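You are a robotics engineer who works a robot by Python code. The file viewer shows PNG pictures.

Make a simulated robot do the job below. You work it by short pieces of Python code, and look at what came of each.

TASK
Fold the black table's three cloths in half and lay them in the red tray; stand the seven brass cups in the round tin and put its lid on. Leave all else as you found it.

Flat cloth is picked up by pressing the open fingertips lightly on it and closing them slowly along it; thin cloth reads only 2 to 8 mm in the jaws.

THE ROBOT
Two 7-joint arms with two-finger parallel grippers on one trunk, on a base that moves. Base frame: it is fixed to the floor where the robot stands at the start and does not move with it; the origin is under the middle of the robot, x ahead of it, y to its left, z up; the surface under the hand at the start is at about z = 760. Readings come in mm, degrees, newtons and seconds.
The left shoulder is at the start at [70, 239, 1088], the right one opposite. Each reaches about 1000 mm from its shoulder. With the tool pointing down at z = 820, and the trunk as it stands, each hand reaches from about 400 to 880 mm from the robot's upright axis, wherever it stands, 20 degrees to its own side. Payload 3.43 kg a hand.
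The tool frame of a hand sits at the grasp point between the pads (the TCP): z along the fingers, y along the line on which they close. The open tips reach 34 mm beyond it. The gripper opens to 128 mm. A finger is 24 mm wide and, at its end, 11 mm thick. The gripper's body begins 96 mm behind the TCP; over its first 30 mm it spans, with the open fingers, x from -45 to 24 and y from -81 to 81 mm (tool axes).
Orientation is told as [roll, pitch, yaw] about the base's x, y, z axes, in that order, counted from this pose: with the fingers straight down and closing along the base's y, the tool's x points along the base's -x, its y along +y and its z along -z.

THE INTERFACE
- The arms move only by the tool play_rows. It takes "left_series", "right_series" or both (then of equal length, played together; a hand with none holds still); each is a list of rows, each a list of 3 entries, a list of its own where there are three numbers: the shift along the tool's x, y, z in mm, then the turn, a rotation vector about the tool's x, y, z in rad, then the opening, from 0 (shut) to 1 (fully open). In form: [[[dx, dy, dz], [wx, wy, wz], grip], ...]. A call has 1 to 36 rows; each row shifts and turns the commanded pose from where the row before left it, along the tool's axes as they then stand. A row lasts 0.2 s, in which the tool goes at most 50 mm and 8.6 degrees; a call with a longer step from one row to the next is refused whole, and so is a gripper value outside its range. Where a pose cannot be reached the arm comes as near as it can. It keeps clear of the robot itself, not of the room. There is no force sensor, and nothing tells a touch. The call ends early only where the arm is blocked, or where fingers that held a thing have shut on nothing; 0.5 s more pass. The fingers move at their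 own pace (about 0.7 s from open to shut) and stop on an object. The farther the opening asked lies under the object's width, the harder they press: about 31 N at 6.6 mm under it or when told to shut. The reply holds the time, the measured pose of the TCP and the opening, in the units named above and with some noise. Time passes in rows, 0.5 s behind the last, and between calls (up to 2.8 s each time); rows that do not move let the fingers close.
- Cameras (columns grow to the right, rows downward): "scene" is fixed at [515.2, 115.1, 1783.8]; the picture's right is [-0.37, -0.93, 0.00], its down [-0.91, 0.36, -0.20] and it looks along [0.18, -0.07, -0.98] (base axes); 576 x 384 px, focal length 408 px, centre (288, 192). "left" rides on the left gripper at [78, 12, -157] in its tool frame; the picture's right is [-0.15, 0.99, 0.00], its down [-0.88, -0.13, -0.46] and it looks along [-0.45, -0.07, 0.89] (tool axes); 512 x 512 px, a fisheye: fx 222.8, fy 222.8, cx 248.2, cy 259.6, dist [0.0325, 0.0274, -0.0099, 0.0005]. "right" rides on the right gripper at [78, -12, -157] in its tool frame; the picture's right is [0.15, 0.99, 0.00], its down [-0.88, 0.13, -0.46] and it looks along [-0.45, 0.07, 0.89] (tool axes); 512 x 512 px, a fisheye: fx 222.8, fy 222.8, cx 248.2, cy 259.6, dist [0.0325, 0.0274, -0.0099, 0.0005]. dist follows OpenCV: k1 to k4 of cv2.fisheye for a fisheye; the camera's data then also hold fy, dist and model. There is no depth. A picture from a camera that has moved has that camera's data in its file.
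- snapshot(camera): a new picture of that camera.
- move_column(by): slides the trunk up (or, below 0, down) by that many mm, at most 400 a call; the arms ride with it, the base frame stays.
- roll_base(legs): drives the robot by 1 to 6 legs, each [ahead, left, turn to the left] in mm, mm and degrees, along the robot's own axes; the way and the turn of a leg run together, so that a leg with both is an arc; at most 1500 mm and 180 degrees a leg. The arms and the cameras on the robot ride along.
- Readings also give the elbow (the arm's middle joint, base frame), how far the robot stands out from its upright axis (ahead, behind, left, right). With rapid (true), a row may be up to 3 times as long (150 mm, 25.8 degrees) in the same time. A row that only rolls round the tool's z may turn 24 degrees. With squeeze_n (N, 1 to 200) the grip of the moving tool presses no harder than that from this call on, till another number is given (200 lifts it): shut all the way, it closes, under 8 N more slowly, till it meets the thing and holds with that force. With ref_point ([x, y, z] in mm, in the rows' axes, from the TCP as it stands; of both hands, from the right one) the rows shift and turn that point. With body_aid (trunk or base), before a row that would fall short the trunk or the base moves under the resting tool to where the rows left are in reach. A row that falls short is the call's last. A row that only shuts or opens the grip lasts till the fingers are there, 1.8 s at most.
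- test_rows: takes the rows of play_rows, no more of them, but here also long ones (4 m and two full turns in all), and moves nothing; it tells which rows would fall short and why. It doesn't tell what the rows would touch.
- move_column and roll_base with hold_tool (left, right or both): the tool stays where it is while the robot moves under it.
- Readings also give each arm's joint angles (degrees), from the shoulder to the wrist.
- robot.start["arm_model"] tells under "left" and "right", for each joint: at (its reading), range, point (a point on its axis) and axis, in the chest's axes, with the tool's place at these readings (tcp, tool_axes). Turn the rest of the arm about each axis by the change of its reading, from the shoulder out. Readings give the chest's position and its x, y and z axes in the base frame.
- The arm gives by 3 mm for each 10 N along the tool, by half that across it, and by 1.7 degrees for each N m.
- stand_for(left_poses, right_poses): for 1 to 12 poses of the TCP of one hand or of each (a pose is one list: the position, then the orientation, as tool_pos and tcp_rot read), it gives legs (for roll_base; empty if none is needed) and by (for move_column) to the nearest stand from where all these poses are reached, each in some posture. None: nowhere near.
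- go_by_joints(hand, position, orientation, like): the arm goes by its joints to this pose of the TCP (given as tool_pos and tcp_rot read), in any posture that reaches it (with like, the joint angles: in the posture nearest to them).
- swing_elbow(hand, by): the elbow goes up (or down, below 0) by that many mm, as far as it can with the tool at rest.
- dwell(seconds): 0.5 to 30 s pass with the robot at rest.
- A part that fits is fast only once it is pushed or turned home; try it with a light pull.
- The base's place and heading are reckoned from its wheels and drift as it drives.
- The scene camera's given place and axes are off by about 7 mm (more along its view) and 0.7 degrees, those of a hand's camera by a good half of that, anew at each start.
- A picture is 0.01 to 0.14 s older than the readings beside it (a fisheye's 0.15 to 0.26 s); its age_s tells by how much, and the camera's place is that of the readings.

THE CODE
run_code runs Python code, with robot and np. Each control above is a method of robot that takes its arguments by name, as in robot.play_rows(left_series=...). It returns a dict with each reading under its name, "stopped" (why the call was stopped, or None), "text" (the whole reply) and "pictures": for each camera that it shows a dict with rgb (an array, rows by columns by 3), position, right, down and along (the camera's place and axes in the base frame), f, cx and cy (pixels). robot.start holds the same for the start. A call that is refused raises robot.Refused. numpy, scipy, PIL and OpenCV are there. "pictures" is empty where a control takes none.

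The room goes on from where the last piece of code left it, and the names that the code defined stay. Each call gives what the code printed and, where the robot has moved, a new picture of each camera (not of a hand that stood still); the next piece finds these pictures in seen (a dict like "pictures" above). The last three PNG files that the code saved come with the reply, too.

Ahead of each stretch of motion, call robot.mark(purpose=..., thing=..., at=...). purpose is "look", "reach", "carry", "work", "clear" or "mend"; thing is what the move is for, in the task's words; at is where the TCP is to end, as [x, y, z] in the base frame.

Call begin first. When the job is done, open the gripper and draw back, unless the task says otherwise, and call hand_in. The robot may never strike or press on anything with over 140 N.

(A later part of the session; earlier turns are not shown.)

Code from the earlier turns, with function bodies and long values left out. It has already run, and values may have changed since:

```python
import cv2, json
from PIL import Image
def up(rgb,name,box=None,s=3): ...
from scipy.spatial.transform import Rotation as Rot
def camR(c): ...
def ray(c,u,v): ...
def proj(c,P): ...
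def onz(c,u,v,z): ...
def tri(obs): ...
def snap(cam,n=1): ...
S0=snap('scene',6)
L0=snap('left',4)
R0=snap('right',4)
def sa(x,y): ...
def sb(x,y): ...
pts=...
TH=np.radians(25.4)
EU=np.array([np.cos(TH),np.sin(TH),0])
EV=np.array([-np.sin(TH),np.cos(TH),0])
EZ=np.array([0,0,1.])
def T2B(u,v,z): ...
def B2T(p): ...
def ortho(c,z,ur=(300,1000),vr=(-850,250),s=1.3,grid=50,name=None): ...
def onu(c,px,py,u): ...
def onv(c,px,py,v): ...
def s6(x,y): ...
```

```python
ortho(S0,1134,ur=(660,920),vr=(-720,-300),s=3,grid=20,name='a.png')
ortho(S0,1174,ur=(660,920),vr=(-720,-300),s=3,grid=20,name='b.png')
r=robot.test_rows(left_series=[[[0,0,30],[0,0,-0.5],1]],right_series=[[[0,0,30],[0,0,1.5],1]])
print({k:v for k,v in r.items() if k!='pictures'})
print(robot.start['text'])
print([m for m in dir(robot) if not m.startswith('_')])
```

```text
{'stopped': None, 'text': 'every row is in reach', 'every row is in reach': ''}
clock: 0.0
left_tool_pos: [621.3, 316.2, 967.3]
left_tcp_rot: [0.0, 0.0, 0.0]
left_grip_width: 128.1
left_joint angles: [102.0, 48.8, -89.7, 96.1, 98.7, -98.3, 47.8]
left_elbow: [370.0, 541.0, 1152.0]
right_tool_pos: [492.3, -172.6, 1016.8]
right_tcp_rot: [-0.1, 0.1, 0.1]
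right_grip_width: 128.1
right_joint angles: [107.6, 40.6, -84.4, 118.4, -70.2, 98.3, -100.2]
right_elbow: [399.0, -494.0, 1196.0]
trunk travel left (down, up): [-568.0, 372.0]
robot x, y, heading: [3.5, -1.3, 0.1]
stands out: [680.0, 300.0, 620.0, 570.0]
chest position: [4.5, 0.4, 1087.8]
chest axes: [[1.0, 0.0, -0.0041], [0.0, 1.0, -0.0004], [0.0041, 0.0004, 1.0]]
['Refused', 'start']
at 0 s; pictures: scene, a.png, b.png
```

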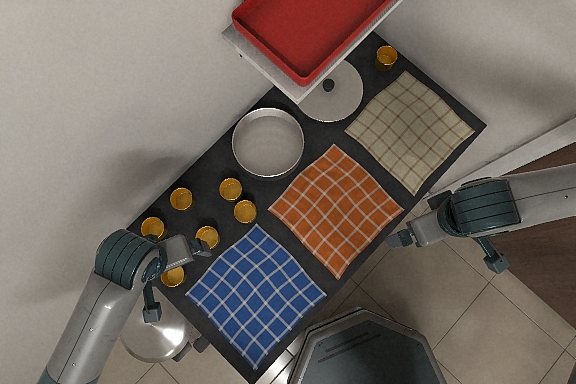

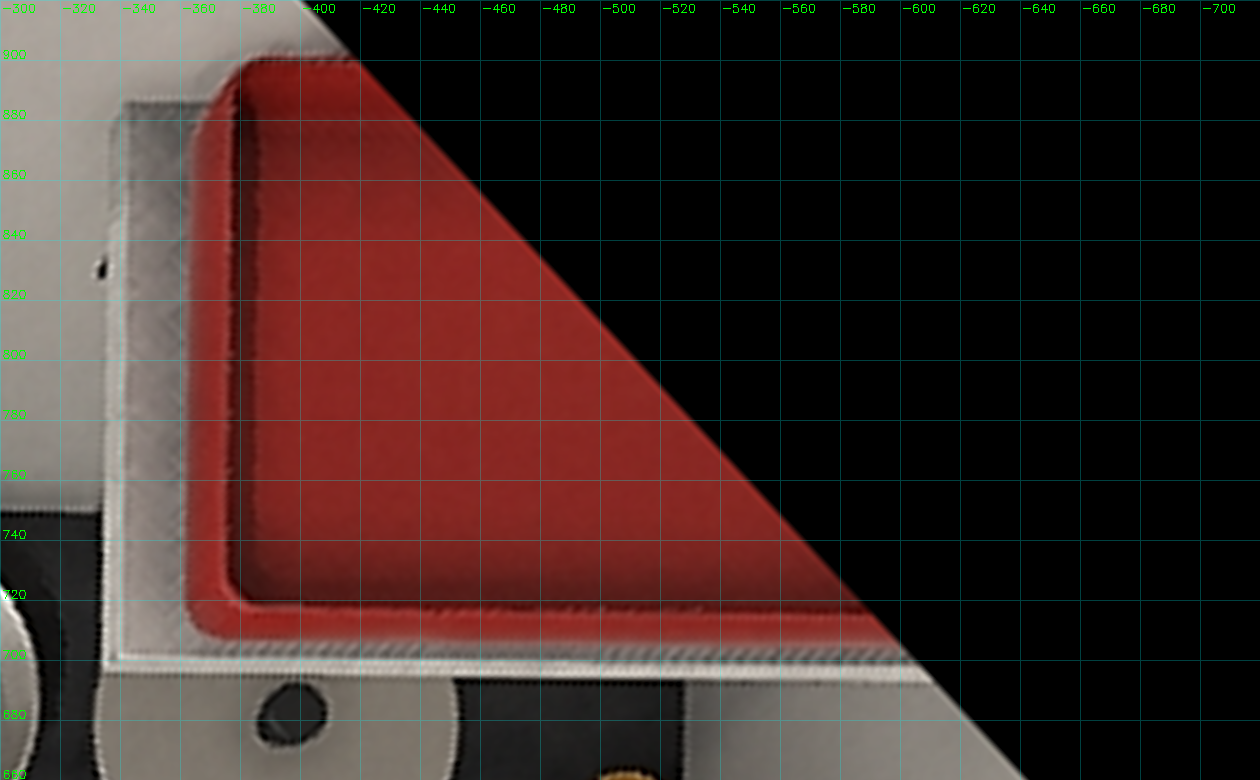

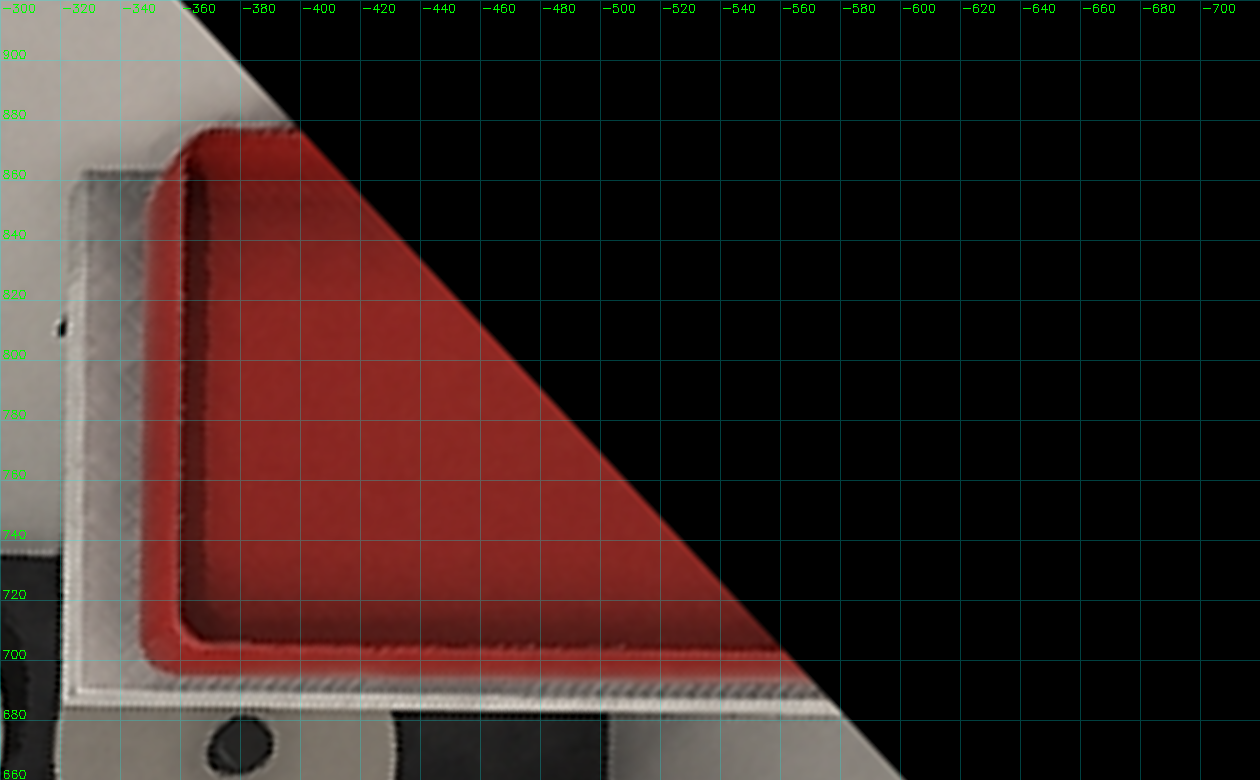

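```python
AM=robot.start['arm_model']
RD=np.diag([-1.,1,-1])
def rpy2R(rpy): return Rot.from_euler('xyz',rpy,degrees=True).as_matrix()@RD
def R2rpy(R): return Rot.from_matrix(R@RD.T).as_euler('xyz',degrees=True)
def fk(h,q):
    m=AM[h]; R=np.eye(3); t=np.zeros(3); pts=[]; axs=[]
    for i in range(7):
        p=np.array(m['point'][i]); a=np.array(m['axis'][i]); a=a/np.linalg.norm(a)
        pts.append(R@p+t); axs.append(R@a)
        Ri=Rot.from_rotvec(a*np.radians(q[i]-m['at'][i])).as_matrix()
        t=R@(p-Ri@p)+t; R=R@Ri
    return R@np.array(m['tcp'])+t, R@np.array(m['tool_axes']).T, np.array(pts), np.array(axs)
def ik(h,p,R,q0,w=0.02,it=60):
    q=np.array(q0,float); rg=np.array(AM[h]['range'])
    for _ in range(it):
        pp,RR,pts,axs=fk(h,q)
        e=np.r_[p-pp,300*Rot.from_matrix(R@RR.T).as_rotvec()]
        if np.linalg.norm(e)<.05: break
        J=np.vstack([np.cross(axs,pp-pts).T,300*axs.T])
        dq=J.T@np.linalg.solve(J@J.T+100*np.eye(6),e)
        n=np.abs(dq).max()
        if n>.3: dq*=.3/n
        q=np.clip(q+np.degrees(dq),rg[:,0],rg[:,1])
    return q,np.linalg.norm(e)
for h in ('left','right'):
    p,R,pts,axs=fk(h,AM[h]['at']); print(h,p,R2rpy(R),np.linalg.norm(pts[3]-pts[1]),np.linalg.norm(pts[5]-pts[3]))
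# tool orientation in table axes: yaw relative to the table, tilt = fingers lean toward +u ; side = fingers lean toward +v
RT=np.stack([EU,EV,EZ],1)
def TR(yaw=0,tilt=0,side=0):
    return Rot.from_euler('x',side,degrees=True).as_matrix()@Rot.from_euler('y',-tilt,degrees=True).as_matrix()@Rot.from_euler('z',yaw,degrees=True).as_matrix()@RD
print(TR(0,30)[:,2],TR(0,0,30)[:,2],TR(-90)[:,0])
def trial(u0,v0,dz,yl,yr):
    ch=np.array([u0,v0,1088+dz]); q={h:np.array(AM[h]['at']) for h in AM}
    seq=[('blue',540,-33,900,0),('blue',540,-33,794,0),('up',540,-250,1100,10),('up',600,-526,1350,30),('tray',830,-526,1300,40),('tray',735,-526,1190,20),('back',560,-500,1250,10),('or',535,-322,794,0),('be',532,-610,794,0)]
    prev={h:fk(h,q[h])[:2] for h in q}
    for n,u,v,z,t in seq:
        for h,s,y in (('left',1,yl),('right',-1,yr)):
            p=np.array([u,v+s*100,z])-ch; R=TR(y,t)
            p0,R0_=prev[h]; rv=Rot.from_matrix(R@R0_.T).as_rotvec()
            for a in np.linspace(0,1,12)[1:]:
                q[h],e=ik(h,p0+a*(p-p0),Rot.from_rotvec(a*rv).as_matrix()@R0_,q[h])
            prev[h]=(p,R); pts=fk(h,q[h])[2]+ch
            print(n,h,q[h],round(e,1),'elb',pts[3],'wr',pts[5])
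trial(0,-330,100,-90,-90)
```

```text
left [ 613.3  315.4 -114.8] [ 0.1 -0.5 -0.1] 429.6262678189033 338.2650735739651
right [ 483.8 -173.4  -66.7] [-0.1 -0.4  0.1] 429.66890741593113 338.1825098966533
[ 0.5  0.  -0.9] [ 0.   0.5 -0.9] [-0.  1.  0.]
blue left [ 86.7  64.2 -94.4 109.   86.4 -83.7 -45. ] 0.0 elb [ 280.7  280.6 1175. ] wr [ 540.1   67.  1136. ]
blue right [  91.9  -10.5 -101.7   75.6  -84.8   78.9   -4.6] 0.0 elb [ 480.8 -460.3 1197.8] wr [ 540.  -133.1 1136. ]
blue left [ 77.4  61.6 -98.4 104.6  79.1 -73.  -45. ] 0.0 elb [ 291.   270.7 1134.5] wr [ 540.1   67.  1030. ]
blue right [  83.2  -12.2 -107.7   70.6  -90.8   72.5   -6. ] 0.0 elb [ 473.8 -448.8 1131.6] wr [ 540.  -133.1 1030. ]
up left [104.1  41.4 -84.7 117.3  96.7 -95.7 -13.6] 0.0 elb [ 397.1  167.7 1276.6] wr [ 499.1 -150.  1332.4]
up right [112.2  19.8 -95.1 108.2 -79.2  85.6  -2.5] 0.0 elb [ 449.4 -684.4 1343.8] wr [ 499.  -350.1 1332.4]
up left [ 124.9    1.1  -80.3   75.4   92.6 -100.8  -15. ] 0.0 elb [ 413.  -115.2 1440.2] wr [ 482.  -426.  1554.4]
up right [129.9  47.5 -88.2  97.6 -82.   98.2 -39.2] 0.0 elb [ 304.8 -863.6 1391.3] wr [ 482.  -626.1 1554.4]
tray left [114.8 -13.4 -88.2  29.3  78.2 -79.9 -46.5] 0.0 elb [ 435.8 -221.8 1362.8] wr [ 678.3 -426.  1480.8]
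tray right [116.1  33.2 -91.7  65.3 -96.7  76.9 -57. ] 0.0 elb [ 403.4 -777.1 1354.4] wr [ 678.3 -626.1 1480.8]
tray left [108.8  -4.5 -86.1  53.7  86.8 -92.6 -31.8] 0.0 elb [ 466.1 -157.4 1328.9] wr [ 654.3 -426.  1411.8]
tray right [112.7  39.5 -93.8  79.6 -87.4  88.5 -50. ] 0.0 elb [ 389.8 -817.4 1323.4] wr [ 654.3 -626.1 1411.8]
back left [ 114.5    4.9  -77.7   82.2  103.2 -105.    -9.4] 0.0 elb [ 452.7  -86.2 1374.8] wr [ 519.1 -400.  1482.4]
back right [122.8  46.2 -90.2 101.1 -70.9 102.9 -33. ] 0.0 elb [ 333.8 -856.6 1362.9] wr [ 519.  -600.1 1482.4]
or left [ 77.1  30.1 -98.2 107.   75.1 -79.5 -10.8] 0.0 elb [ 442.    95.7 1099.6] wr [ 535. -222. 1030.]
or right [  84.2   26.5 -107.9  106.1 -100.9   72.    -7.8] 0.0 elb [ 460.  -733.  1139.8] wr [ 535.  -422.1 1030. ]
be left [ 75.4  -7.8 -96.1  75.6  77.1 -82.6  -5. ] 0.0 elb [ 471.5 -181.1 1080.7] wr [ 532. -510. 1030.]
be right [  87.4   59.5 -112.5  107.1  -98.9   67.   -40.4] 0.0 elb [ 308.  -923.9 1165.9] wr [ 532.  -710.1 1030. ]
at 0 s; pictures: none, as the robot has not moved
```

```python
print('legs',B2T(onz(R0,*sb(836,403),0)),B2T(onz(R0,*sb(472,497),0)))
im=ortho(R0,0,ur=(-500,1000),vr=(-1400,600),s=.6,grid=100,name='a.png')
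trial(70,-320,120,-90,-90)
```

```text
legs [442.2  81.1   0. ] [ 421.3 -721.3    0. ]
blue left [ 84.9  70.  -96.5 121.7  82.7 -81.5 -37.6] 0.0 elb [ 311.5  310.5 1190.1] wr [ 540.1   67.  1136. ]
blue right [  91.1   -8.8 -102.9   89.6  -88.5   77.     8.1] 0.0 elb [ 554.  -462.5 1211.2] wr [ 540.  -133.1 1136. ]
blue left [  74.9   66.6 -101.4  116.2   72.9  -70.5  -36.9] 0.0 elb [ 326.6  299.5 1151.5] wr [ 540.1   67.  1030. ]
blue right [  82.3  -10.5 -110.    84.2  -95.8   70.8    7. ] 0.0 elb [ 546.2 -451.6 1143.5] wr [ 540.  -133.1 1030. ]
up left [103.9  42.4 -84.2 130.2  97.9 -94.5  -1.8] 0.0 elb [ 462.5  184.1 1294.5] wr [ 499.1 -150.  1332.4]
up right [112.5  21.4 -94.5 121.6 -79.7  84.    9.1] 0.0 elb [ 515.1 -686.3 1365.1] wr [ 499.  -350.1 1332.4]
up left [ 126.3    1.9  -78.7   88.1   96.2 -101.6   -2.6] 0.0 elb [ 476.7  -98.7 1469.1] wr [ 482.  -426.  1554.4]
up right [131.2  54.2 -85.2 110.8 -78.6 100.7 -32.1] 0.0 elb [ 341.4 -888.4 1393.8] wr [ 482.  -626.1 1554.4]
tray left [116.   -3.6 -89.1  59.4  77.2 -84.5 -26.4] 0.0 elb [ 517.1 -140.7 1396.9] wr [ 678.3 -426.  1480.8]
tray right [116.7  42.9 -90.5  85.1 -98.9  79.9 -47. ] 0.0 elb [ 435.1 -827.9 1360.3] wr [ 678.3 -626.1 1480.8]
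tray left [109.3   0.  -87.   73.2  88.7 -92.7 -16.8] 0.0 elb [ 538.7 -113.5 1353.5] wr [ 654.3 -426.  1411.8]
tray right [113.1  48.1 -93.   96.8 -87.8  89.3 -41.4] 0.0 elb [ 421.1 -857.  1330. ] wr [ 654.3 -626.1 1411.8]
back left [ 115.6    5.6  -77.7   95.   107.3 -101.9    3. ] 0.0 elb [ 518.9  -71.3 1402.4] wr [ 519.1 -400.  1482.4]
back right [124.1  52.9 -88.4 114.9 -67.5 102.5 -25.3] 0.0 elb [ 370.  -881.9 1369.5] wr [ 519.  -600.1 1482.4]
or left [  76.8   29.8 -104.2  117.4   70.1  -77.4    1.2] 0.0 elb [ 511.2  104.7 1114.4] wr [ 535. -222. 1030.]
or right [  81.3   29.1 -110.   117.6 -108.4   72.6    2.7] 0.0 elb [ 518.9 -741.4 1140.4] wr [ 535.  -422.1 1030. ]
be left [ 73.8  -8.6 -99.9  85.1  74.8 -81.5   6.2] 0.0 elb [ 536.6 -176.8 1088.4] wr [ 532. -510. 1030.]
be right [  86.7   65.9 -116.9  117.4 -105.9   64.5  -34.6] 0.0 elb [ 335.7 -939.2 1182.8] wr [ 532.  -710.1 1030. ]
at 0 s; pictures: a.png
```

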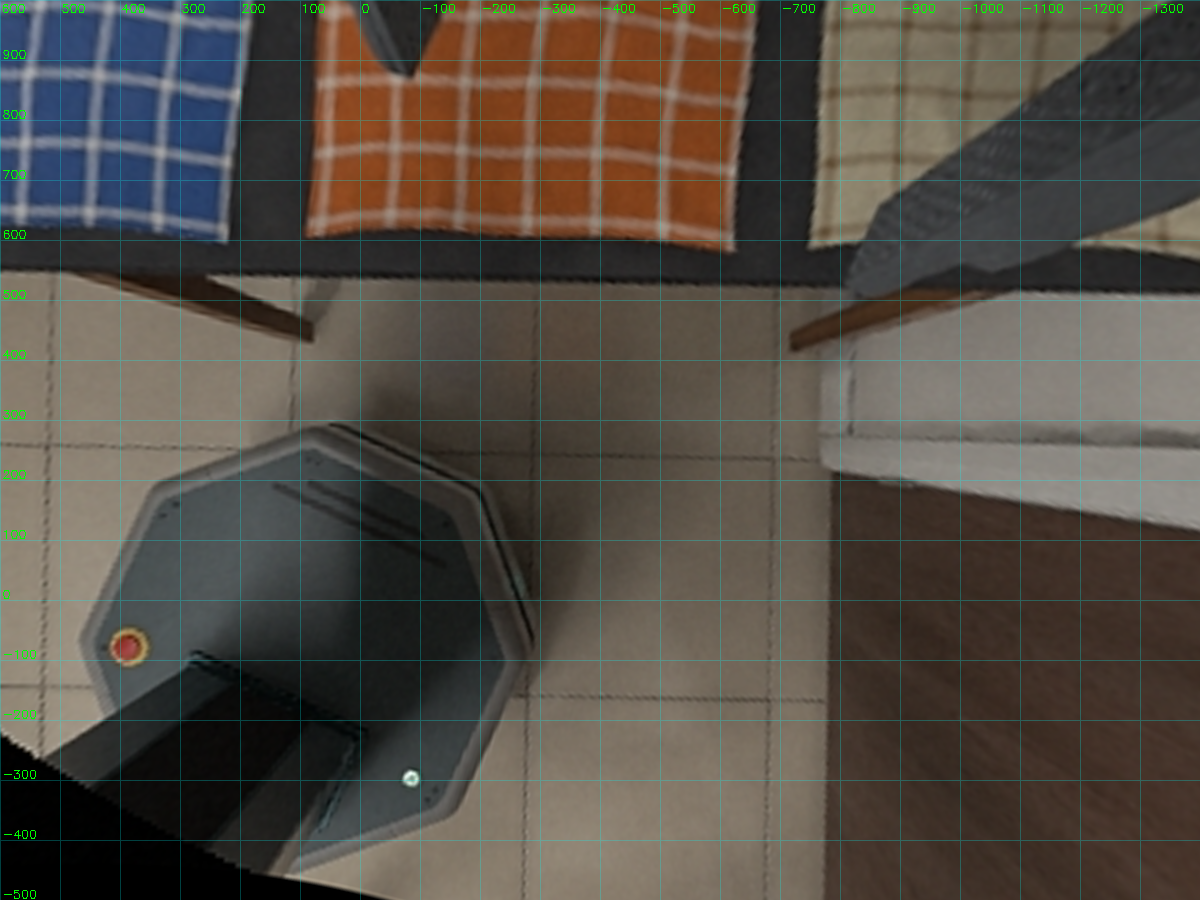

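```python
def chest(r): return np.array(r['chest position']),np.array(r['chest axes']).T
st=robot.start
cp,cR=chest(st)
s=4
im=cv2.resize(S0['rgb'],None,fx=s,fy=s,interpolation=cv2.INTER_CUBIC)
def draw(im,c,P,s,col=(0,255,0),off=(0,0),closed=False):
    px=(proj(c,np.array(P))+.5-off)*s-.5
    cv2.polylines(im,[np.round(px*16).astype(np.int32)],closed,col,1,cv2.LINE_AA,4)
def circ(c,a,r,n=48):
    a=np.array(a,float)/np.linalg.norm(a); b=np.cross(a,[.3,.5,.81]); b/=np.linalg.norm(b); d=np.cross(a,b)
    t=np.linspace(0,2*np.pi,n+1)[:,None]; return c+r*(np.cos(t)*b+np.sin(t)*d)
for h in AM:
    p,R,pts,axs=fk(h,st[h+'_joint angles']); pts=pts@cR.T+cp; axs=axs@cR.T; p=cR@p+cp
    print(h,p,pts[5])
    draw(im,S0,[pts[3],pts[5],p],s)
    for o in (-35,35): draw(im,S0,circ(pts[5]+o*axs[5],axs[5],40),s,(255,255,0))
    for f in (.4,.7): draw(im,S0,circ(pts[3]+f*(pts[5]-pts[3]),axs[4],40),s,(0,255,255))
Image.fromarray(im[600:1200,1500:2304]).resize((1407,1050)).save('a.png')
Image.fromarray(im[850:1536,100:900]).resize((1400,1200)).save('b.png')
up(R0['rgb'],'c.png',(0,130,240,330),6)
```

```text
left [617.3 315.3 970.2] [ 616.4  315.  1206.2]
right [ 488.4 -172.7 1019.8] [ 487.4 -172.7 1255.8]
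at 0 s; pictures: a.png, b.png, c.png
```

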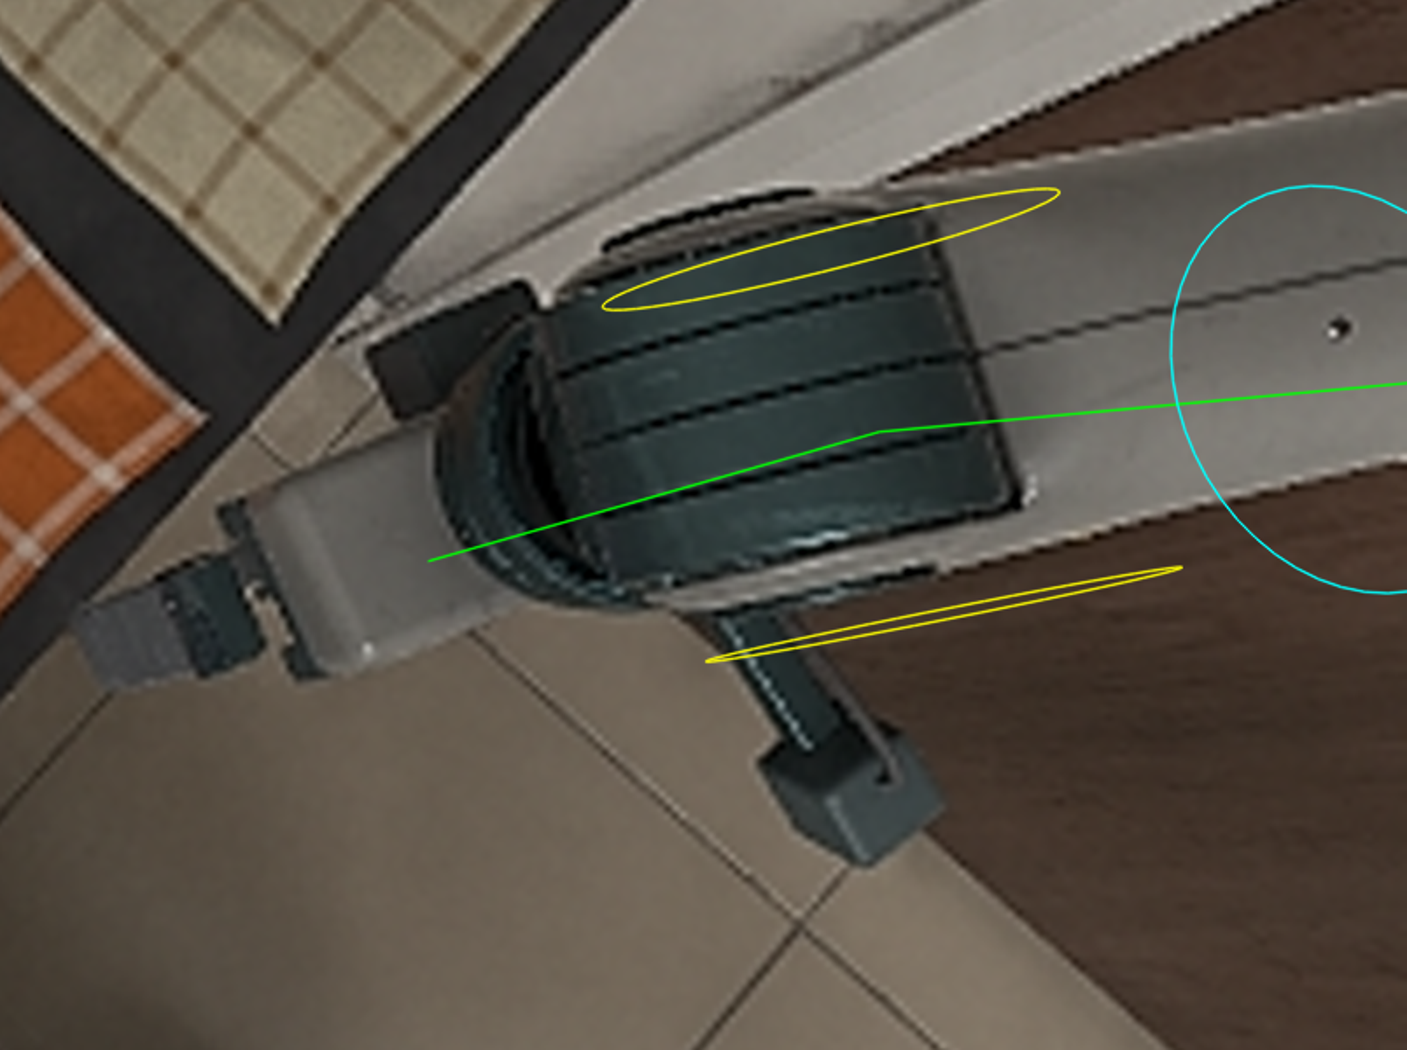

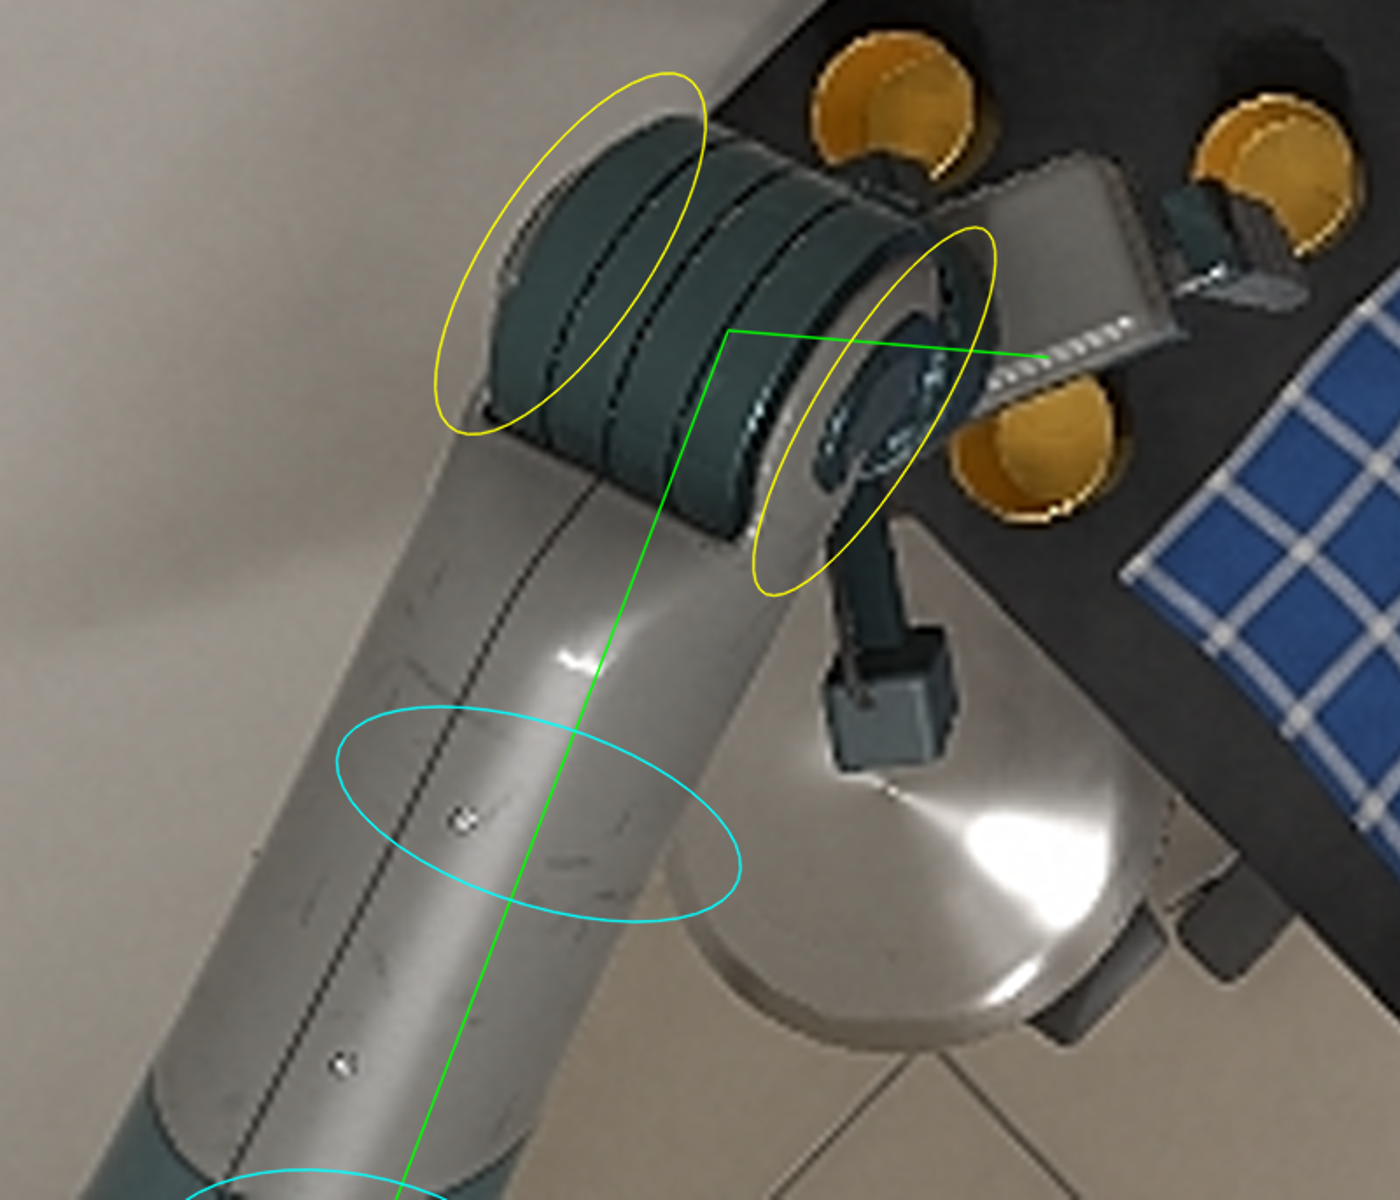

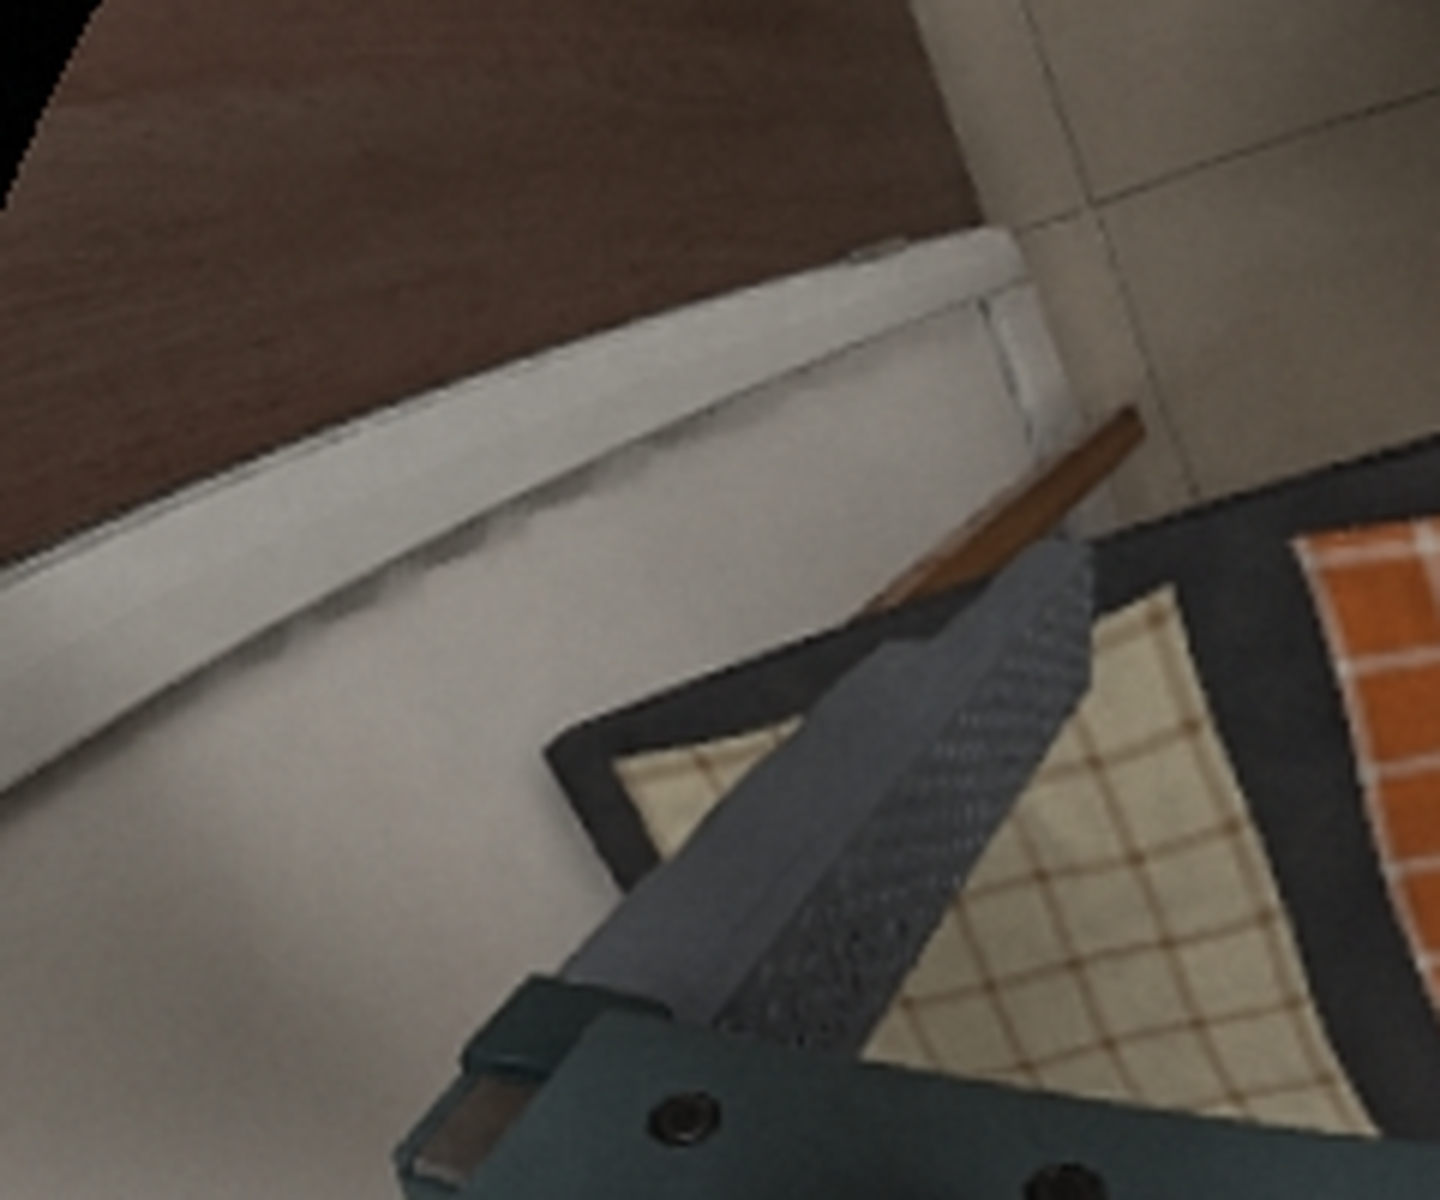

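```python
def boxd(P,lo,hi):
    d=np.maximum(np.maximum(np.array(lo)-P,P-np.array(hi)),0); return np.linalg.norm(d,axis=-1)
OBS={'back':([885,-3000,0],[1500,3000,3000]),'side':([280,-1000,0],[1500,-775,3000]),'frame':([210,-1000,0],[285,-762,3000]),
     'shelf':([697,-715,1114],[890,-338,1136]),'tray':([705,-695,1130],[885,-360,1171]),
     'br1':([800,-385,1000],[890,-355,1120]),'br2':([800,-700,1000],[890,-665,1120])}
def armpts(pts,p,R):
    out=[]
    for a in np.linspace(0.2,1,7): out.append((pts[1]+a*(pts[3]-pts[1]),55,'upper'))
    for a in np.linspace(0.1,1,10): out.append((pts[3]+a*(pts[5]-pts[3]),50-8*min(1,a*2),'fore'))
    for zz in (-200,-170,-150): out.append((p+R@[0,0,zz],40,'wrist'))
    for x in (-45,24):
        for y in (-81,0,81):
            for zz in (-96,-135): out.append((p+R@[x,y,zz],0,'body'))
    out.append((p+R@[-50,0,-145],20,'conn')); out.append((p+R@[85,0,-168],28,'cam'))
    return np.array([o[0] for o in out]),np.array([o[1] for o in out]),[o[2] for o in out]
def clearance(pts,p,R):
    P,rad,nm=armpts(pts,p,R); best=(1e9,'')
    for k,(lo,hi) in OBS.items():
        d=boxd(P,lo,hi)-rad; i=d.argmin()
        if d[i]<best[0]: best=(round(float(d[i]),0),nm[i]+'/'+k)
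    return best
def simulate(stand,seq,q0=None,verbose=False,n=6):
    u0,v0,hd,dz=stand; ch=np.array([u0,v0,1088+dz]); C=Rot.from_euler('z',hd,degrees=True).as_matrix()
    q={h:np.array(AM[h]['at'] if q0 is None else q0[h]) for h in AM}
    prev={h:fk(h,q[h])[:2] for h in q}; res=[]
    for name,h,pT,RT_ in seq:
        p=C.T@(np.array(pT)-ch); R=C.T@RT_
        p0,R0_=prev[h]; rv=Rot.from_matrix(R@R0_.T).as_rotvec()
        for a in np.linspace(0,1,n+1)[1:]:
            q[h],e=ik(h,p0+a*(p-p0),Rot.from_rotvec(a*rv).as_matrix()@R0_,q[h],it=12)
        prev[h]=(p,R); pts=fk(h,q[h])[2]@C.T+ch; rg=np.array(AM[h]['range'])
        jm=np.minimum(q[h]-rg[:,0],rg[:,1]-q[h]); jm[3]=min(q[h][3]-18,144-q[h][3])
        cl=clearance(pts,np.array(pT),RT_)
        res.append((name,h,e,jm.min(),int(jm.argmin())+1,cl,pts[3],q[h].copy()))
        if verbose: print(name,h,q[h],round(e,1),'elb',pts[3],cl)
    return res
def pair(n,u,v,z,t,hw=95): return [(n,'left',[u,v+hw,z],TR(-90,t)),(n,'right',[u,v-hw,z],TR(-90,t))]
SEQ=pair('blue',540,-33,794,0)+pair('up',560,-300,1150,15)+pair('up2',620,-520,1330,30)+pair('tray',830,-520,1290,35)+pair('tray2',740,-520,1190,25)+pair('back',560,-450,1250,15)+pair('be',532,-597,794,0,90)
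import time,itertools
t0=time.time(); out=[]
for hd in (-15,-25,-35):
  for u0 in (60,120):
    for v0 in (-60,-120,-180):
      for dz in (150,280):
        res=simulate((u0,v0,hd,dz),SEQ,n=3)
        w=min(res,key=lambda r:r[3]); el=min((r for r in res if r[1]=='right'),key=lambda r:r[6][1])
        print((u0,v0,hd,dz),'err',round(max(r[2] for r in res)),'jm',round(w[3]),w[0],w[1],w[4],'elbow',el[0],el[6],min(r[5] for r in res))
print(time.time()-t0)
```

```text
(60, -60, -15, 150) err 630 jm -16 tray2 left 4 elbow be [ 224.1 -700.2 1169.4] (7.0, 'upper/frame')
(60, -60, -15, 280) err 306 jm -2 be left 4 elbow up2 [ 191.9 -711.7 1440.1] (-2.0, 'upper/frame')
(60, -120, -15, 150) err 0 jm -3 tray left 4 elbow be [ 231.  -756.9 1167.6] (-50.0, 'upper/frame')
(60, -120, -15, 280) err 129 jm 0 be left 2 elbow up2 [ 210.8 -763.6 1447.5] (-55.0, 'upper/frame')
(60, -180, -15, 150) err 0 jm 9 back left 6 elbow be [ 245.8 -809.1 1162.7] (-55.0, 'upper/frame')
(60, -180, -15, 280) err 0 jm 7 be left 2 elbow up2 [ 237.1 -810.6 1456.9] (-55.0, 'upper/frame')
(120, -60, -15, 150) err 126 jm -5 tray left 4 elbow be [ 231.8 -720.  1182.4] (-13.0, 'upper/frame')
(120, -60, -15, 280) err 296 jm 0 be left 2 elbow up2 [ 199.  -726.2 1433.3] (-18.0, 'upper/frame')
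(120, -120, -15, 150) err 0 jm 2 be left 2 elbow be [ 240.6 -776.7 1176.4] (-55.0, 'upper/frame')
(120, -120, -15, 280) err 54 jm 0 be left 2 elbow up2 [ 221.7 -780.  1441.5] (-55.0, 'upper/frame')
(120, -180, -15, 150) err 0 jm 7 up2 left 6 elbow be [ 257.5 -829.7 1166.6] (-55.0, 'upper/frame')
(120, -180, -15, 280) err 0 jm 6 up left 4 elbow up2 [ 253.4 -828.9 1451.7] (-55.0, 'upper/frame')
(60, -60, -25, 150) err 864 jm -16 tray right 4 elbow up2 [ 204.  -664.7 1382.4] (18.0, 'conn/side')
(60, -60, -25, 280) err 123 jm -4 be left 4 elbow up2 [ 183.9 -693.  1450. ] (18.0, 'conn/side')
(60, -120, -25, 150) err 0 jm 7 tray right 4 elbow be [ 218.6 -734.1 1148.1] (-27.0, 'upper/frame')
(60, -120, -25, 280) err 0 jm 10 be left 2 elbow up2 [ 199.5 -744.6 1456.1] (-35.0, 'upper/frame')
(60, -180, -25, 150) err 0 jm 4 blue right 2 elbow be [ 230.1 -786.9 1145.3] (-55.0, 'upper/frame')
(60, -180, -25, 280) err 0 jm 3 blue right 2 elbow up2 [ 222.  -791.1 1463.8] (-55.0, 'upper/frame')
(120, -60, -25, 150) err 0 jm 5 be left 2 elbow be [ 219.8 -702.8 1159.1] (4.0, 'upper/frame')
(120, -60, -25, 280) err 64 jm 0 be left 2 elbow up2 [ 189.8 -712.3 1448.1] (-2.0, 'upper/frame')
(120, -120, -25, 150) err 0 jm 4 blue left 4 elbow be [ 226.2 -759.6 1154.9] (-53.0, 'upper/frame')
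(120, -120, -25, 280) err 0 jm 7 up2 left 6 elbow up2 [ 209.5 -765.  1454.8] (-54.0, 'upper/frame')
(120, -180, -25, 150) err 0 jm 3 up2 left 6 elbow be [ 240.5 -812.2 1147.3] (-55.0, 'upper/frame')
(120, -180, -25, 280) err 6 jm 0 up left 4 elbow up2 [ 237.2 -812.9 1462.8] (-55.0, 'upper/frame')
(60, -60, -35, 150) err 59 jm 1 tray right 4 elbow back [ 192.5 -640.7 1371.3] (18.0, 'conn/side')
(60, -60, -35, 280) err 640 jm -16 tray2 right 4 elbow up2 [ 177.7 -664.2 1451.8] (18.0, 'conn/side')
(60, -120, -35, 150) err 553 jm -16 tray right 4 elbow up2 [ 202.5 -684.7 1393.5] (18.0, 'conn/side')
(60, -120, -35, 280) err 6 jm -3 tray right 4 elbow up2 [ 189.  -716.8 1456.3] (-5.0, 'upper/frame')
(60, -180, -35, 150) err 69 jm 0 blue right 2 elbow be [ 211.1 -751.8 1115. ] (-45.0, 'upper/frame')
(60, -180, -35, 280) err 97 jm 0 blue right 2 elbow up2 [ 214.6 -764.7 1437.4] (-55.0, 'upper/frame')
(120, -60, -35, 150) err 5 jm -3 tray right 4 elbow be [ 212.8 -673.4 1141. ] (18.0, 'conn/side')
(120, -60, -35, 280) err 0 jm 6 up2 left 6 elbow up2 [ 182.3 -689.2 1452.6] (18.0, 'conn/side')
(120, -120, -35, 150) err 0 jm 0 blue left 4 elbow be [ 214.8 -731.8 1138.6] (-25.0, 'upper/frame')
(120, -120, -35, 280) err 4 jm 0 up left 4 elbow up2 [ 198.  -741.9 1457.7] (-32.0, 'upper/frame')
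(120, -180, -35, 150) err 31 jm 0 blue right 2 elbow be [ 220.9 -783.7 1121. ] (-55.0, 'upper/frame')
(120, -180, -35, 280) err 61 jm 0 blue right 2 elbow up2 [ 226. -791. 1449.] (-55.0, 'upper/frame')
1.4193928241729736
at 0 s; pictures: none, as the robot has not moved
```

```python
def swing(h,q,dz):
    q=np.array(q,float); p,R,pts,_=fk(h,q); z0=pts[3][2]; rg=np.array(AM[h]['range'])
    for _ in range(400):
        pp,RR,pts,axs=fk(h,q)
        if (pts[3][2]-z0-dz)*np.sign(dz)>=0: break
        J=np.vstack([np.cross(axs,pp-pts).T,300*axs.T]); nv=np.linalg.svd(J)[2][-1]
        dzq=np.array([np.cross(axs[i],pts[3]-pts[i])[2] if i<3 else 0 for i in range(7)])@nv
        qn=q+nv*np.sign(dzq*dz)*1.0
        if (qn<rg[:,0]+3).any() or (qn>rg[:,1]-3).any() or abs(dzq)<10: break
        q,_e=ik(h,p,R,qn)
    return q
for d in (-100,60,120,160,200):
    q=swing('right',AM['right']['at'],d); print(d,q,fk('right',q)[2][3])
rows=[]
for sw in (120,170):
 q0={'left':AM['left']['at'],'right':swing('right',AM['right']['at'],sw)}
 for hd in (0,-10,-20,-30):
  for u0 in (20,70,120):
    for v0 in (-100,-150,-200,-250):
      for dz in (100,170,250):
        res=simulate((u0,v0,hd,dz),SEQ,q0,n=3)
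        w=min(res,key=lambda r:r[3]); el=min((r for r in res if r[1]=='right'),key=lambda r:r[6][1])
        err=max(r[2] for r in res)
        if err<2: rows.append((min(w[3]*5,el[6][1]+762-55),sw,(u0,v0,hd,dz),'jm',round(w[3]),w[0],w[1],w[4],'elbow',el[0],el[6],min(r[5] for r in res)))
for r in sorted(rows,key=lambda r:-r[0])[:20]: print(*r)
```

```text
-100 [ 93.4  37.7 -65.6 118.4 -74.4 111.7 -95.8] [ 421.2 -478.2   36.4]
60 [ 120.    40.2 -100.7  118.4  -65.9   87.5 -104.6] [ 369.2 -491.9  170.4]
120 [ 131.8   37.1 -116.6  118.4  -60.6   76.7 -110. ] [ 342.1 -474.9  230.5]
160 [ 139.4   33.2 -127.2  118.4  -55.7   69.1 -115. ] [ 322.1 -453.1  271.4]
200 [ 146.1   27.9 -137.4  118.4  -49.3   61.4 -121.5] [ 301.  -421.1  310.9]
2.024305249882559 120 (70, -100, -20, 170) jm 4 be left 2 elbow be [ 288.3 -705.  1263.8] (2.0, 'upper/frame')
-1.9773603714172623 120 (120, -100, -20, 250) jm 1 be left 2 elbow be [ 329.  -709.  1299.6] (11.0, 'upper/side')
-3.9953237982413157 120 (20, -150, -20, 250) jm 0 blue right 2 elbow up2 [ 179.8 -711.  1571. ] (4.0, 'upper/frame')
-16.04833428181996 120 (20, -150, -20, 170) jm 1 blue right 2 elbow be [ 280.2 -723.  1252.9] (-16.0, 'upper/frame')
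-16.70173772015528 120 (120, -100, -20, 170) jm 2 be right 3 elbow be [ 306.6 -723.7 1279.5] (-11.0, 'upper/frame')
-17.013313054399532 120 (70, -150, -20, 250) jm 1 blue right 2 elbow up2 [ 185.5 -724.  1582.9] (-10.0, 'upper/frame')
-26.435436013051003 120 (120, -100, -20, 100) jm 2 blue left 4 elbow be [ 278.9 -733.4 1249.5] (-26.0, 'upper/frame')
-36.3993822116563 120 (70, -150, -20, 170) jm 1 blue right 2 elbow be [ 304.4 -743.4 1273.7] (-28.0, 'upper/frame')
-40.21556485151552 120 (120, -150, -20, 250) jm 2 be right 3 elbow be [ 347.6 -747.2 1307.1] (-27.0, 'upper/side')
-49.171123702698765 120 (70, -150, -20, 100) jm 1 blue right 2 elbow be [ 279.9 -756.2 1244.6] (-49.0, 'upper/frame')
-49.73925598576545 120 (20, -200, -10, 250) jm 3 be right 3 elbow up2 [ 200.4 -756.7 1592. ] (-44.0, 'upper/frame')
-55.24953484946775 120 (120, -150, -20, 170) jm 1 be right 3 elbow be [ 325.3 -762.2 1286.9] (-42.0, 'upper/side')
-65.356640579285 120 (20, -200, -10, 170) jm 1 be right 3 elbow be [ 323.2 -772.4 1282. ] (-52.0, 'upper/side')
-67.14877697651798 120 (120, -150, -20, 100) jm 1 blue right 2 elbow be [ 295.7 -774.1 1255.7] (-54.0, 'upper/side')
-71.04597085532339 120 (70, -200, -10, 250) jm 1 be right 3 elbow be [ 366.  -778.  1310.3] (-55.0, 'upper/side')
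-78.43448265991594 120 (120, -150, -10, 170) jm 0 be right 3 elbow be [ 326.6 -785.4 1280. ] (-55.0, 'upper/side')
-89.18348026588092 120 (120, -150, -10, 100) jm 0 be right 3 elbow be [ 293.6 -796.2 1243.7] (-55.0, 'upper/side')
-90.30794922872758 120 (70, -200, -10, 170) jm 0 be right 3 elbow be [ 341.  -797.3 1286.4] (-55.0, 'upper/side')
-94.393186313157 120 (120, -200, -10, 250) jm 0 up2 right 3 elbow be [ 385.3 -801.4 1312.5] (-55.0, 'upper/frame')
-101.78439990549202 120 (70, -200, -10, 100) jm 0 be right 3 elbow be [ 314.7 -808.8 1258.8] (-55.0, 'upper/side')
at 0 s; pictures: none, as the robot has not moved
```

```python
def totray(u,v): return pair('up',u+10,v-30 if v>-300 else v+30,930,0)+pair('up1',580,(v-500)/2,1150,12)+pair('up2',660,-495,1315,28)+pair('tray',830,-505,1290,35)+pair('tray2',735,-505,1190,25)+pair('off',690,-490,1250,20)+pair('back',580,-450,1220,10)
SEQ=pair('blue0',540,-33,900,0)+pair('blue',540,-33,794,0)+totray(540,-33)+pair('or',535,-322,794,0)+totray(535,-322)+pair('be0',540,-560,950,0,90)+pair('be',532,-595,794,0,90)+totray(532,-595)
rows=[]
for hd in (-30,-35,-40,-45):
  for u0 in (90,120,150):
    for v0 in (-40,-70,-100,-130):
      if np.hypot(440-u0,81-v0)<340: continue
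      for dz in (180,240,300):
        res=simulate((u0,v0,hd,dz),SEQ,None,n=3)
        w=min(res,key=lambda r:r[3])
        ec=lambda r:min(boxd(r[6],*OBS['frame']),boxd(r[6],*OBS['side']))-55
        el=min((r for r in res if r[1]=='right'),key=ec)
        err=max(r[2] for r in res)
        if err<2: rows.append((round(min(w[3]*4,ec(el))),(u0,v0,hd,dz),'jm',round(w[3]),w[0],w[1],w[4],'elbow',el[0],el[6],round(ec(el)),min(r[5] for r in res)))
for r in sorted(rows,key=lambda r:-r[0])[:14]: print(*r)
best=sorted(rows,key=lambda r:-r[0])[0][1]
_=simulate(best,SEQ,verbose=True)
```

```text
19 (90, -70, -35, 300) jm 7 blue right 2 elbow up1 [ 196.2 -689.3 1395.4] 19 (19.0, 'upper/frame')
19 (120, -40, -35, 300) jm 5 up left 4 elbow up1 [ 194.5 -673.3 1398. ] 35 (20.0, 'conn/side')
12 (90, -40, -30, 240) jm 3 be left 2 elbow up1 [ 194.7 -674.5 1363.1] 34 (20.0, 'conn/side')
9 (120, -40, -40, 300) jm 2 up left 4 elbow up1 [ 193.2 -657.2 1392.8] 51 (20.0, 'conn/side')
6 (90, -70, -35, 240) jm 1 tray right 4 elbow up1 [ 196.3 -687.9 1361.3] 20 (20.0, 'conn/side')
6 (120, -70, -35, 300) jm 4 up left 4 elbow up1 [ 198.4 -701.7 1399.4] 6 (6.0, 'upper/frame')
5 (90, -70, -30, 240) jm 4 up left 4 elbow up1 [ 198.5 -702.7 1364.7] 5 (5.0, 'upper/frame')
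5 (120, -40, -30, 240) jm 1 up left 4 elbow up1 [ 195.7 -685.4 1365.8] 23 (20.0, 'conn/side')
5 (120, -70, -40, 300) jm 1 up1 left 4 elbow up1 [ 195.8 -686.1 1394.6] 22 (20.0, 'conn/side')
4 (90, -70, -30, 300) jm 5 be left 2 elbow up1 [ 198.9 -704.  1400. ] 4 (4.0, 'upper/frame')
-6 (120, -70, -30, 240) jm 0 up left 4 elbow up1 [ 200.5 -713.6 1367.2] -6 (-6.0, 'upper/frame')
-7 (120, -70, -30, 300) jm 6 up left 4 elbow up1 [ 201.3 -714.8 1403.8] -7 (-7.0, 'upper/frame')
-8 (90, -100, -35, 240) jm 1 up left 4 elbow up1 [ 201.1 -715.4 1363.2] -8 (-8.0, 'upper/frame')
-9 (90, -100, -35, 300) jm 3 blue right 2 elbow up1 [ 201.3 -716.7 1397.1] -9 (-9.0, 'upper/frame')
blue0 left [  62.    73.3 -113.6  135.    44.9  -63.6   19.6] 0.0 elb [ 616.   344.  1306.7] (214.0, 'upper/back')
blue0 right [  70.   -13.7 -109.9   83.7 -108.2   73.8  -21.5] 0.0 elb [ 393.6 -414.8 1239.7] (196.0, 'fore/shelf')
blue left [  52.5   64.6 -115.8  120.5   36.4  -53.8   23.8] 0.0 elb [ 625.4  304.1 1250.3] (205.0, 'upper/back')
blue right [  60.3  -16.  -115.8   69.8 -112.8   66.1  -27.8] 0.0 elb [ 372.3 -381.9 1177.8] (208.0, 'fore/shelf')
up left [  66.7   71.1 -111.6  136.6   50.9  -67.8   20. ] 0.0 elb [ 630.   326.4 1312.1] (200.0, 'upper/back')
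up right [  73.4  -10.6 -107.8   86.4 -105.6   74.9  -23.4] 0.0 elb [ 393.  -441.7 1262.3] (158.0, 'body/shelf')
up1 left [ 92.1  42.9 -94.4 135.4  79.7 -94.1  37.4] 0.0 elb [ 709.4  115.3 1400.2] (121.0, 'upper/back')
up1 right [ 93.4  15.1 -95.8 103.9 -97.6  77.4 -35. ] 0.0 elb [ 305.2 -611.5 1412. ] (97.0, 'upper/frame')
up2 left [ 106.2   14.9  -91.8   94.1   80.  -102.2   21. ] 0.0 elb [ 657.9  -80.1 1507. ] (172.0, 'upper/back')
up2 right [100.4  27.8 -86.8  80.6 -91.   73.  -70.6] 0.0 elb [ 225.2 -666.1 1463.2] (41.0, 'upper/frame')
tray left [102.6  16.5 -97.8  73.4  68.  -90.3   1. ] 0.0 elb [ 669.   -72.7 1478. ] (44.0, 'body/back')
tray right [ 95.5   1.8 -83.2  30.7 -89.2  63.7 -96.6] 0.0 elb [ 366.6 -533.  1435.3] (44.0, 'body/back')
tray2 left [ 95.6  16.8 -96.8  84.9  71.6 -91.1  13.3] 0.0 elb [ 676.3  -75.  1427.3] (107.0, 'body/tray')
tray2 right [ 90.8  16.6 -89.5  60.4 -93.6  66.5 -80.4] 0.0 elb [ 297.7 -619.5 1396.6] (88.0, 'upper/frame')
off left [ 99.8  18.2 -92.   90.1  80.3 -96.7  15.6] 0.0 elb [ 676.2  -63.6 1460.2] (152.0, 'body/back')
off right [ 96.6  19.9 -89.2  68.7 -90.   75.8 -75.7] 0.0 elb [ 276.4 -634.3 1438.2] (73.0, 'upper/frame')
back left [ 96.4  20.4 -88.5 106.2  88.4 -97.   30.3] 0.0 elb [ 684.6  -50.  1437.5] (145.0, 'upper/back')
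back right [ 97.4  28.3 -92.   90.6 -87.9  82.7 -62.5] 0.0 elb [ 225.1 -670.2 1439.3] (37.0, 'upper/frame')
or left [  59.4   29.4 -107.8  101.1   54.7  -66.1   28.8] 0.0 elb [ 656.3   48.8 1183.8] (172.0, 'fore/shelf')
or right [  64.4   12.  -108.5   75.1 -110.5   62.2  -52.7] 0.0 elb [ 283.7 -570.1 1196.9] (137.0, 'upper/frame')
up left [  70.4   38.  -104.3  119.7   63.   -75.8   32. ] 0.0 elb [ 691.5   92.1 1263. ] (129.0, 'body/shelf')
up right [  75.1   13.5 -104.3   90.4 -105.1   72.9  -44. ] 0.0 elb [ 300.6 -594.8 1273.3] (86.0, 'body/shelf')
up1 left [ 91.8  24.5 -93.8 114.4  80.6 -93.4  34.8] 0.0 elb [ 696.   -21.4 1400.8] (111.0, 'body/tray')
up1 right [ 91.8  27.2 -94.2  96.5 -95.5  76.7 -54.8] 0.0 elb [ 234.5 -667.8 1399.9] (39.0, 'upper/frame')
up2 left [ 106.4   14.9  -92.1   94.1   80.2 -102.    21. ] 0.0 elb [ 657.6  -79.9 1508.2] (172.0, 'upper/back')
up2 right [ 99.8  27.7 -85.7  80.6 -91.7  73.7 -70.6] 0.0 elb [ 226.  -666.3 1459.4] (41.0, 'upper/frame')
tray left [102.8  16.5 -98.   73.4  68.2 -90.2   1.1] 0.0 elb [ 668.7  -72.7 1478.8] (44.0, 'body/back')
tray right [ 95.3   1.7 -82.3  30.7 -90.2  64.  -96.6] 0.0 elb [ 366.8 -533.  1434.2] (44.0, 'body/back')
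tray2 left [ 95.7  16.8 -97.   84.9  71.8 -90.9  13.3] 0.0 elb [ 676.1  -75.1 1428.4] (107.0, 'body/tray')
tray2 right [ 90.3  16.6 -88.5  60.4 -94.4  67.1 -80.4] 0.0 elb [ 297.8 -619.5 1393.6] (88.0, 'upper/frame')
off left [100.   18.1 -92.3  90.1  80.5 -96.5  15.6] 0.0 elb [ 676.   -63.5 1461.4] (152.0, 'body/back')
off right [ 96.   19.9 -88.1  68.7 -90.8  76.5 -75.7] 0.0 elb [ 276.7 -634.5 1434.9] (72.0, 'upper/frame')
back left [ 96.7  20.4 -88.8 106.2  88.6 -96.7  30.4] 0.0 elb [ 684.5  -49.9 1438.9] (146.0, 'upper/back')
back right [ 96.6  28.3 -90.8  90.6 -88.6  83.5 -62.5] 0.0 elb [ 225.4 -670.6 1434.8] (36.0, 'upper/frame')
be0 left [ 73.6   3.9 -97.5  75.3  76.2 -77.8  18.9] 0.0 elb [ 616.1 -149.9 1264.7] (81.0, 'body/shelf')
be0 right [ 76.8  28.  -99.4  69.6 -95.7  71.6 -81.6] 0.0 elb [ 220.2 -664.7 1295.2] (42.0, 'upper/frame')
be left [  60.4   -9.3 -100.8   42.6   73.1  -65.5    3.3] 0.0 elb [ 518.5 -201.3 1178.4] (130.0, 'fore/shelf')
be right [  63.4   18.2  -98.6   40.   -94.2   60.2 -100.1] 0.0 elb [ 251.3 -601.8 1199.3] (20.0, 'conn/side')
up left [ 72.1   3.5 -98.2  73.2  75.4 -76.3  17.8] 0.0 elb [ 611.3 -150.7 1253.6] (89.0, 'body/shelf')
up right [ 75.2  26.9 -99.5  65.4 -95.5  70.1 -84.4] 0.0 elb [ 224.9 -658.6 1283.6] (45.0, 'conn/side')
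up1 left [ 91.2   8.  -93.2  88.8  80.7 -92.2  25.8] 0.0 elb [ 647.5 -135.4 1397.6] (111.0, 'body/tray')
up1 right [ 90.6  33.1 -92.7  81.6 -91.9  76.3 -76.1] 0.0 elb [ 196.2 -689.4 1392.5] (19.0, 'upper/frame')
up2 left [ 106.3   14.9  -92.1   94.1   80.1 -102.    21. ] 0.0 elb [ 657.7  -79.9 1508. ] (172.0, 'upper/back')
up2 right [ 99.7  27.7 -85.7  80.6 -91.8  73.7 -70.6] 0.0 elb [ 226.  -666.3 1459.3] (41.0, 'upper/frame')
tray left [102.8  16.5 -98.   73.4  68.2 -90.2   1.1] 0.0 elb [ 668.8  -72.7 1478.7] (44.0, 'body/back')
tray right [ 95.3   1.7 -82.2  30.7 -90.2  64.  -96.6] 0.0 elb [ 366.8 -533.  1434.1] (44.0, 'body/back')
tray2 left [ 95.7  16.8 -97.   84.9  71.8 -90.9  13.3] 0.0 elb [ 676.1  -75.1 1428.3] (107.0, 'body/tray')
tray2 right [ 90.3  16.6 -88.4  60.4 -94.4  67.1 -80.4] 0.0 elb [ 297.8 -619.5 1393.6] (88.0, 'upper/frame')
off left [100.   18.1 -92.3  90.1  80.5 -96.5  15.6] 0.0 elb [ 676.1  -63.5 1461.2] (152.0, 'body/back')
off right [ 96.   19.9 -88.1  68.7 -90.9  76.5 -75.7] 0.0 elb [ 276.7 -634.5 1434.8] (72.0, 'upper/frame')
back left [ 96.6  20.4 -88.8 106.2  88.6 -96.7  30.4] 0.0 elb [ 684.5  -49.9 1438.8] (146.0, 'upper/back')
back right [ 96.6  28.3 -90.8  90.6 -88.6  83.5 -62.5] 0.0 elb [ 225.5 -670.6 1434.8] (36.0, 'upper/frame')
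at 0 s; pictures: none, as the robot has not moved
```

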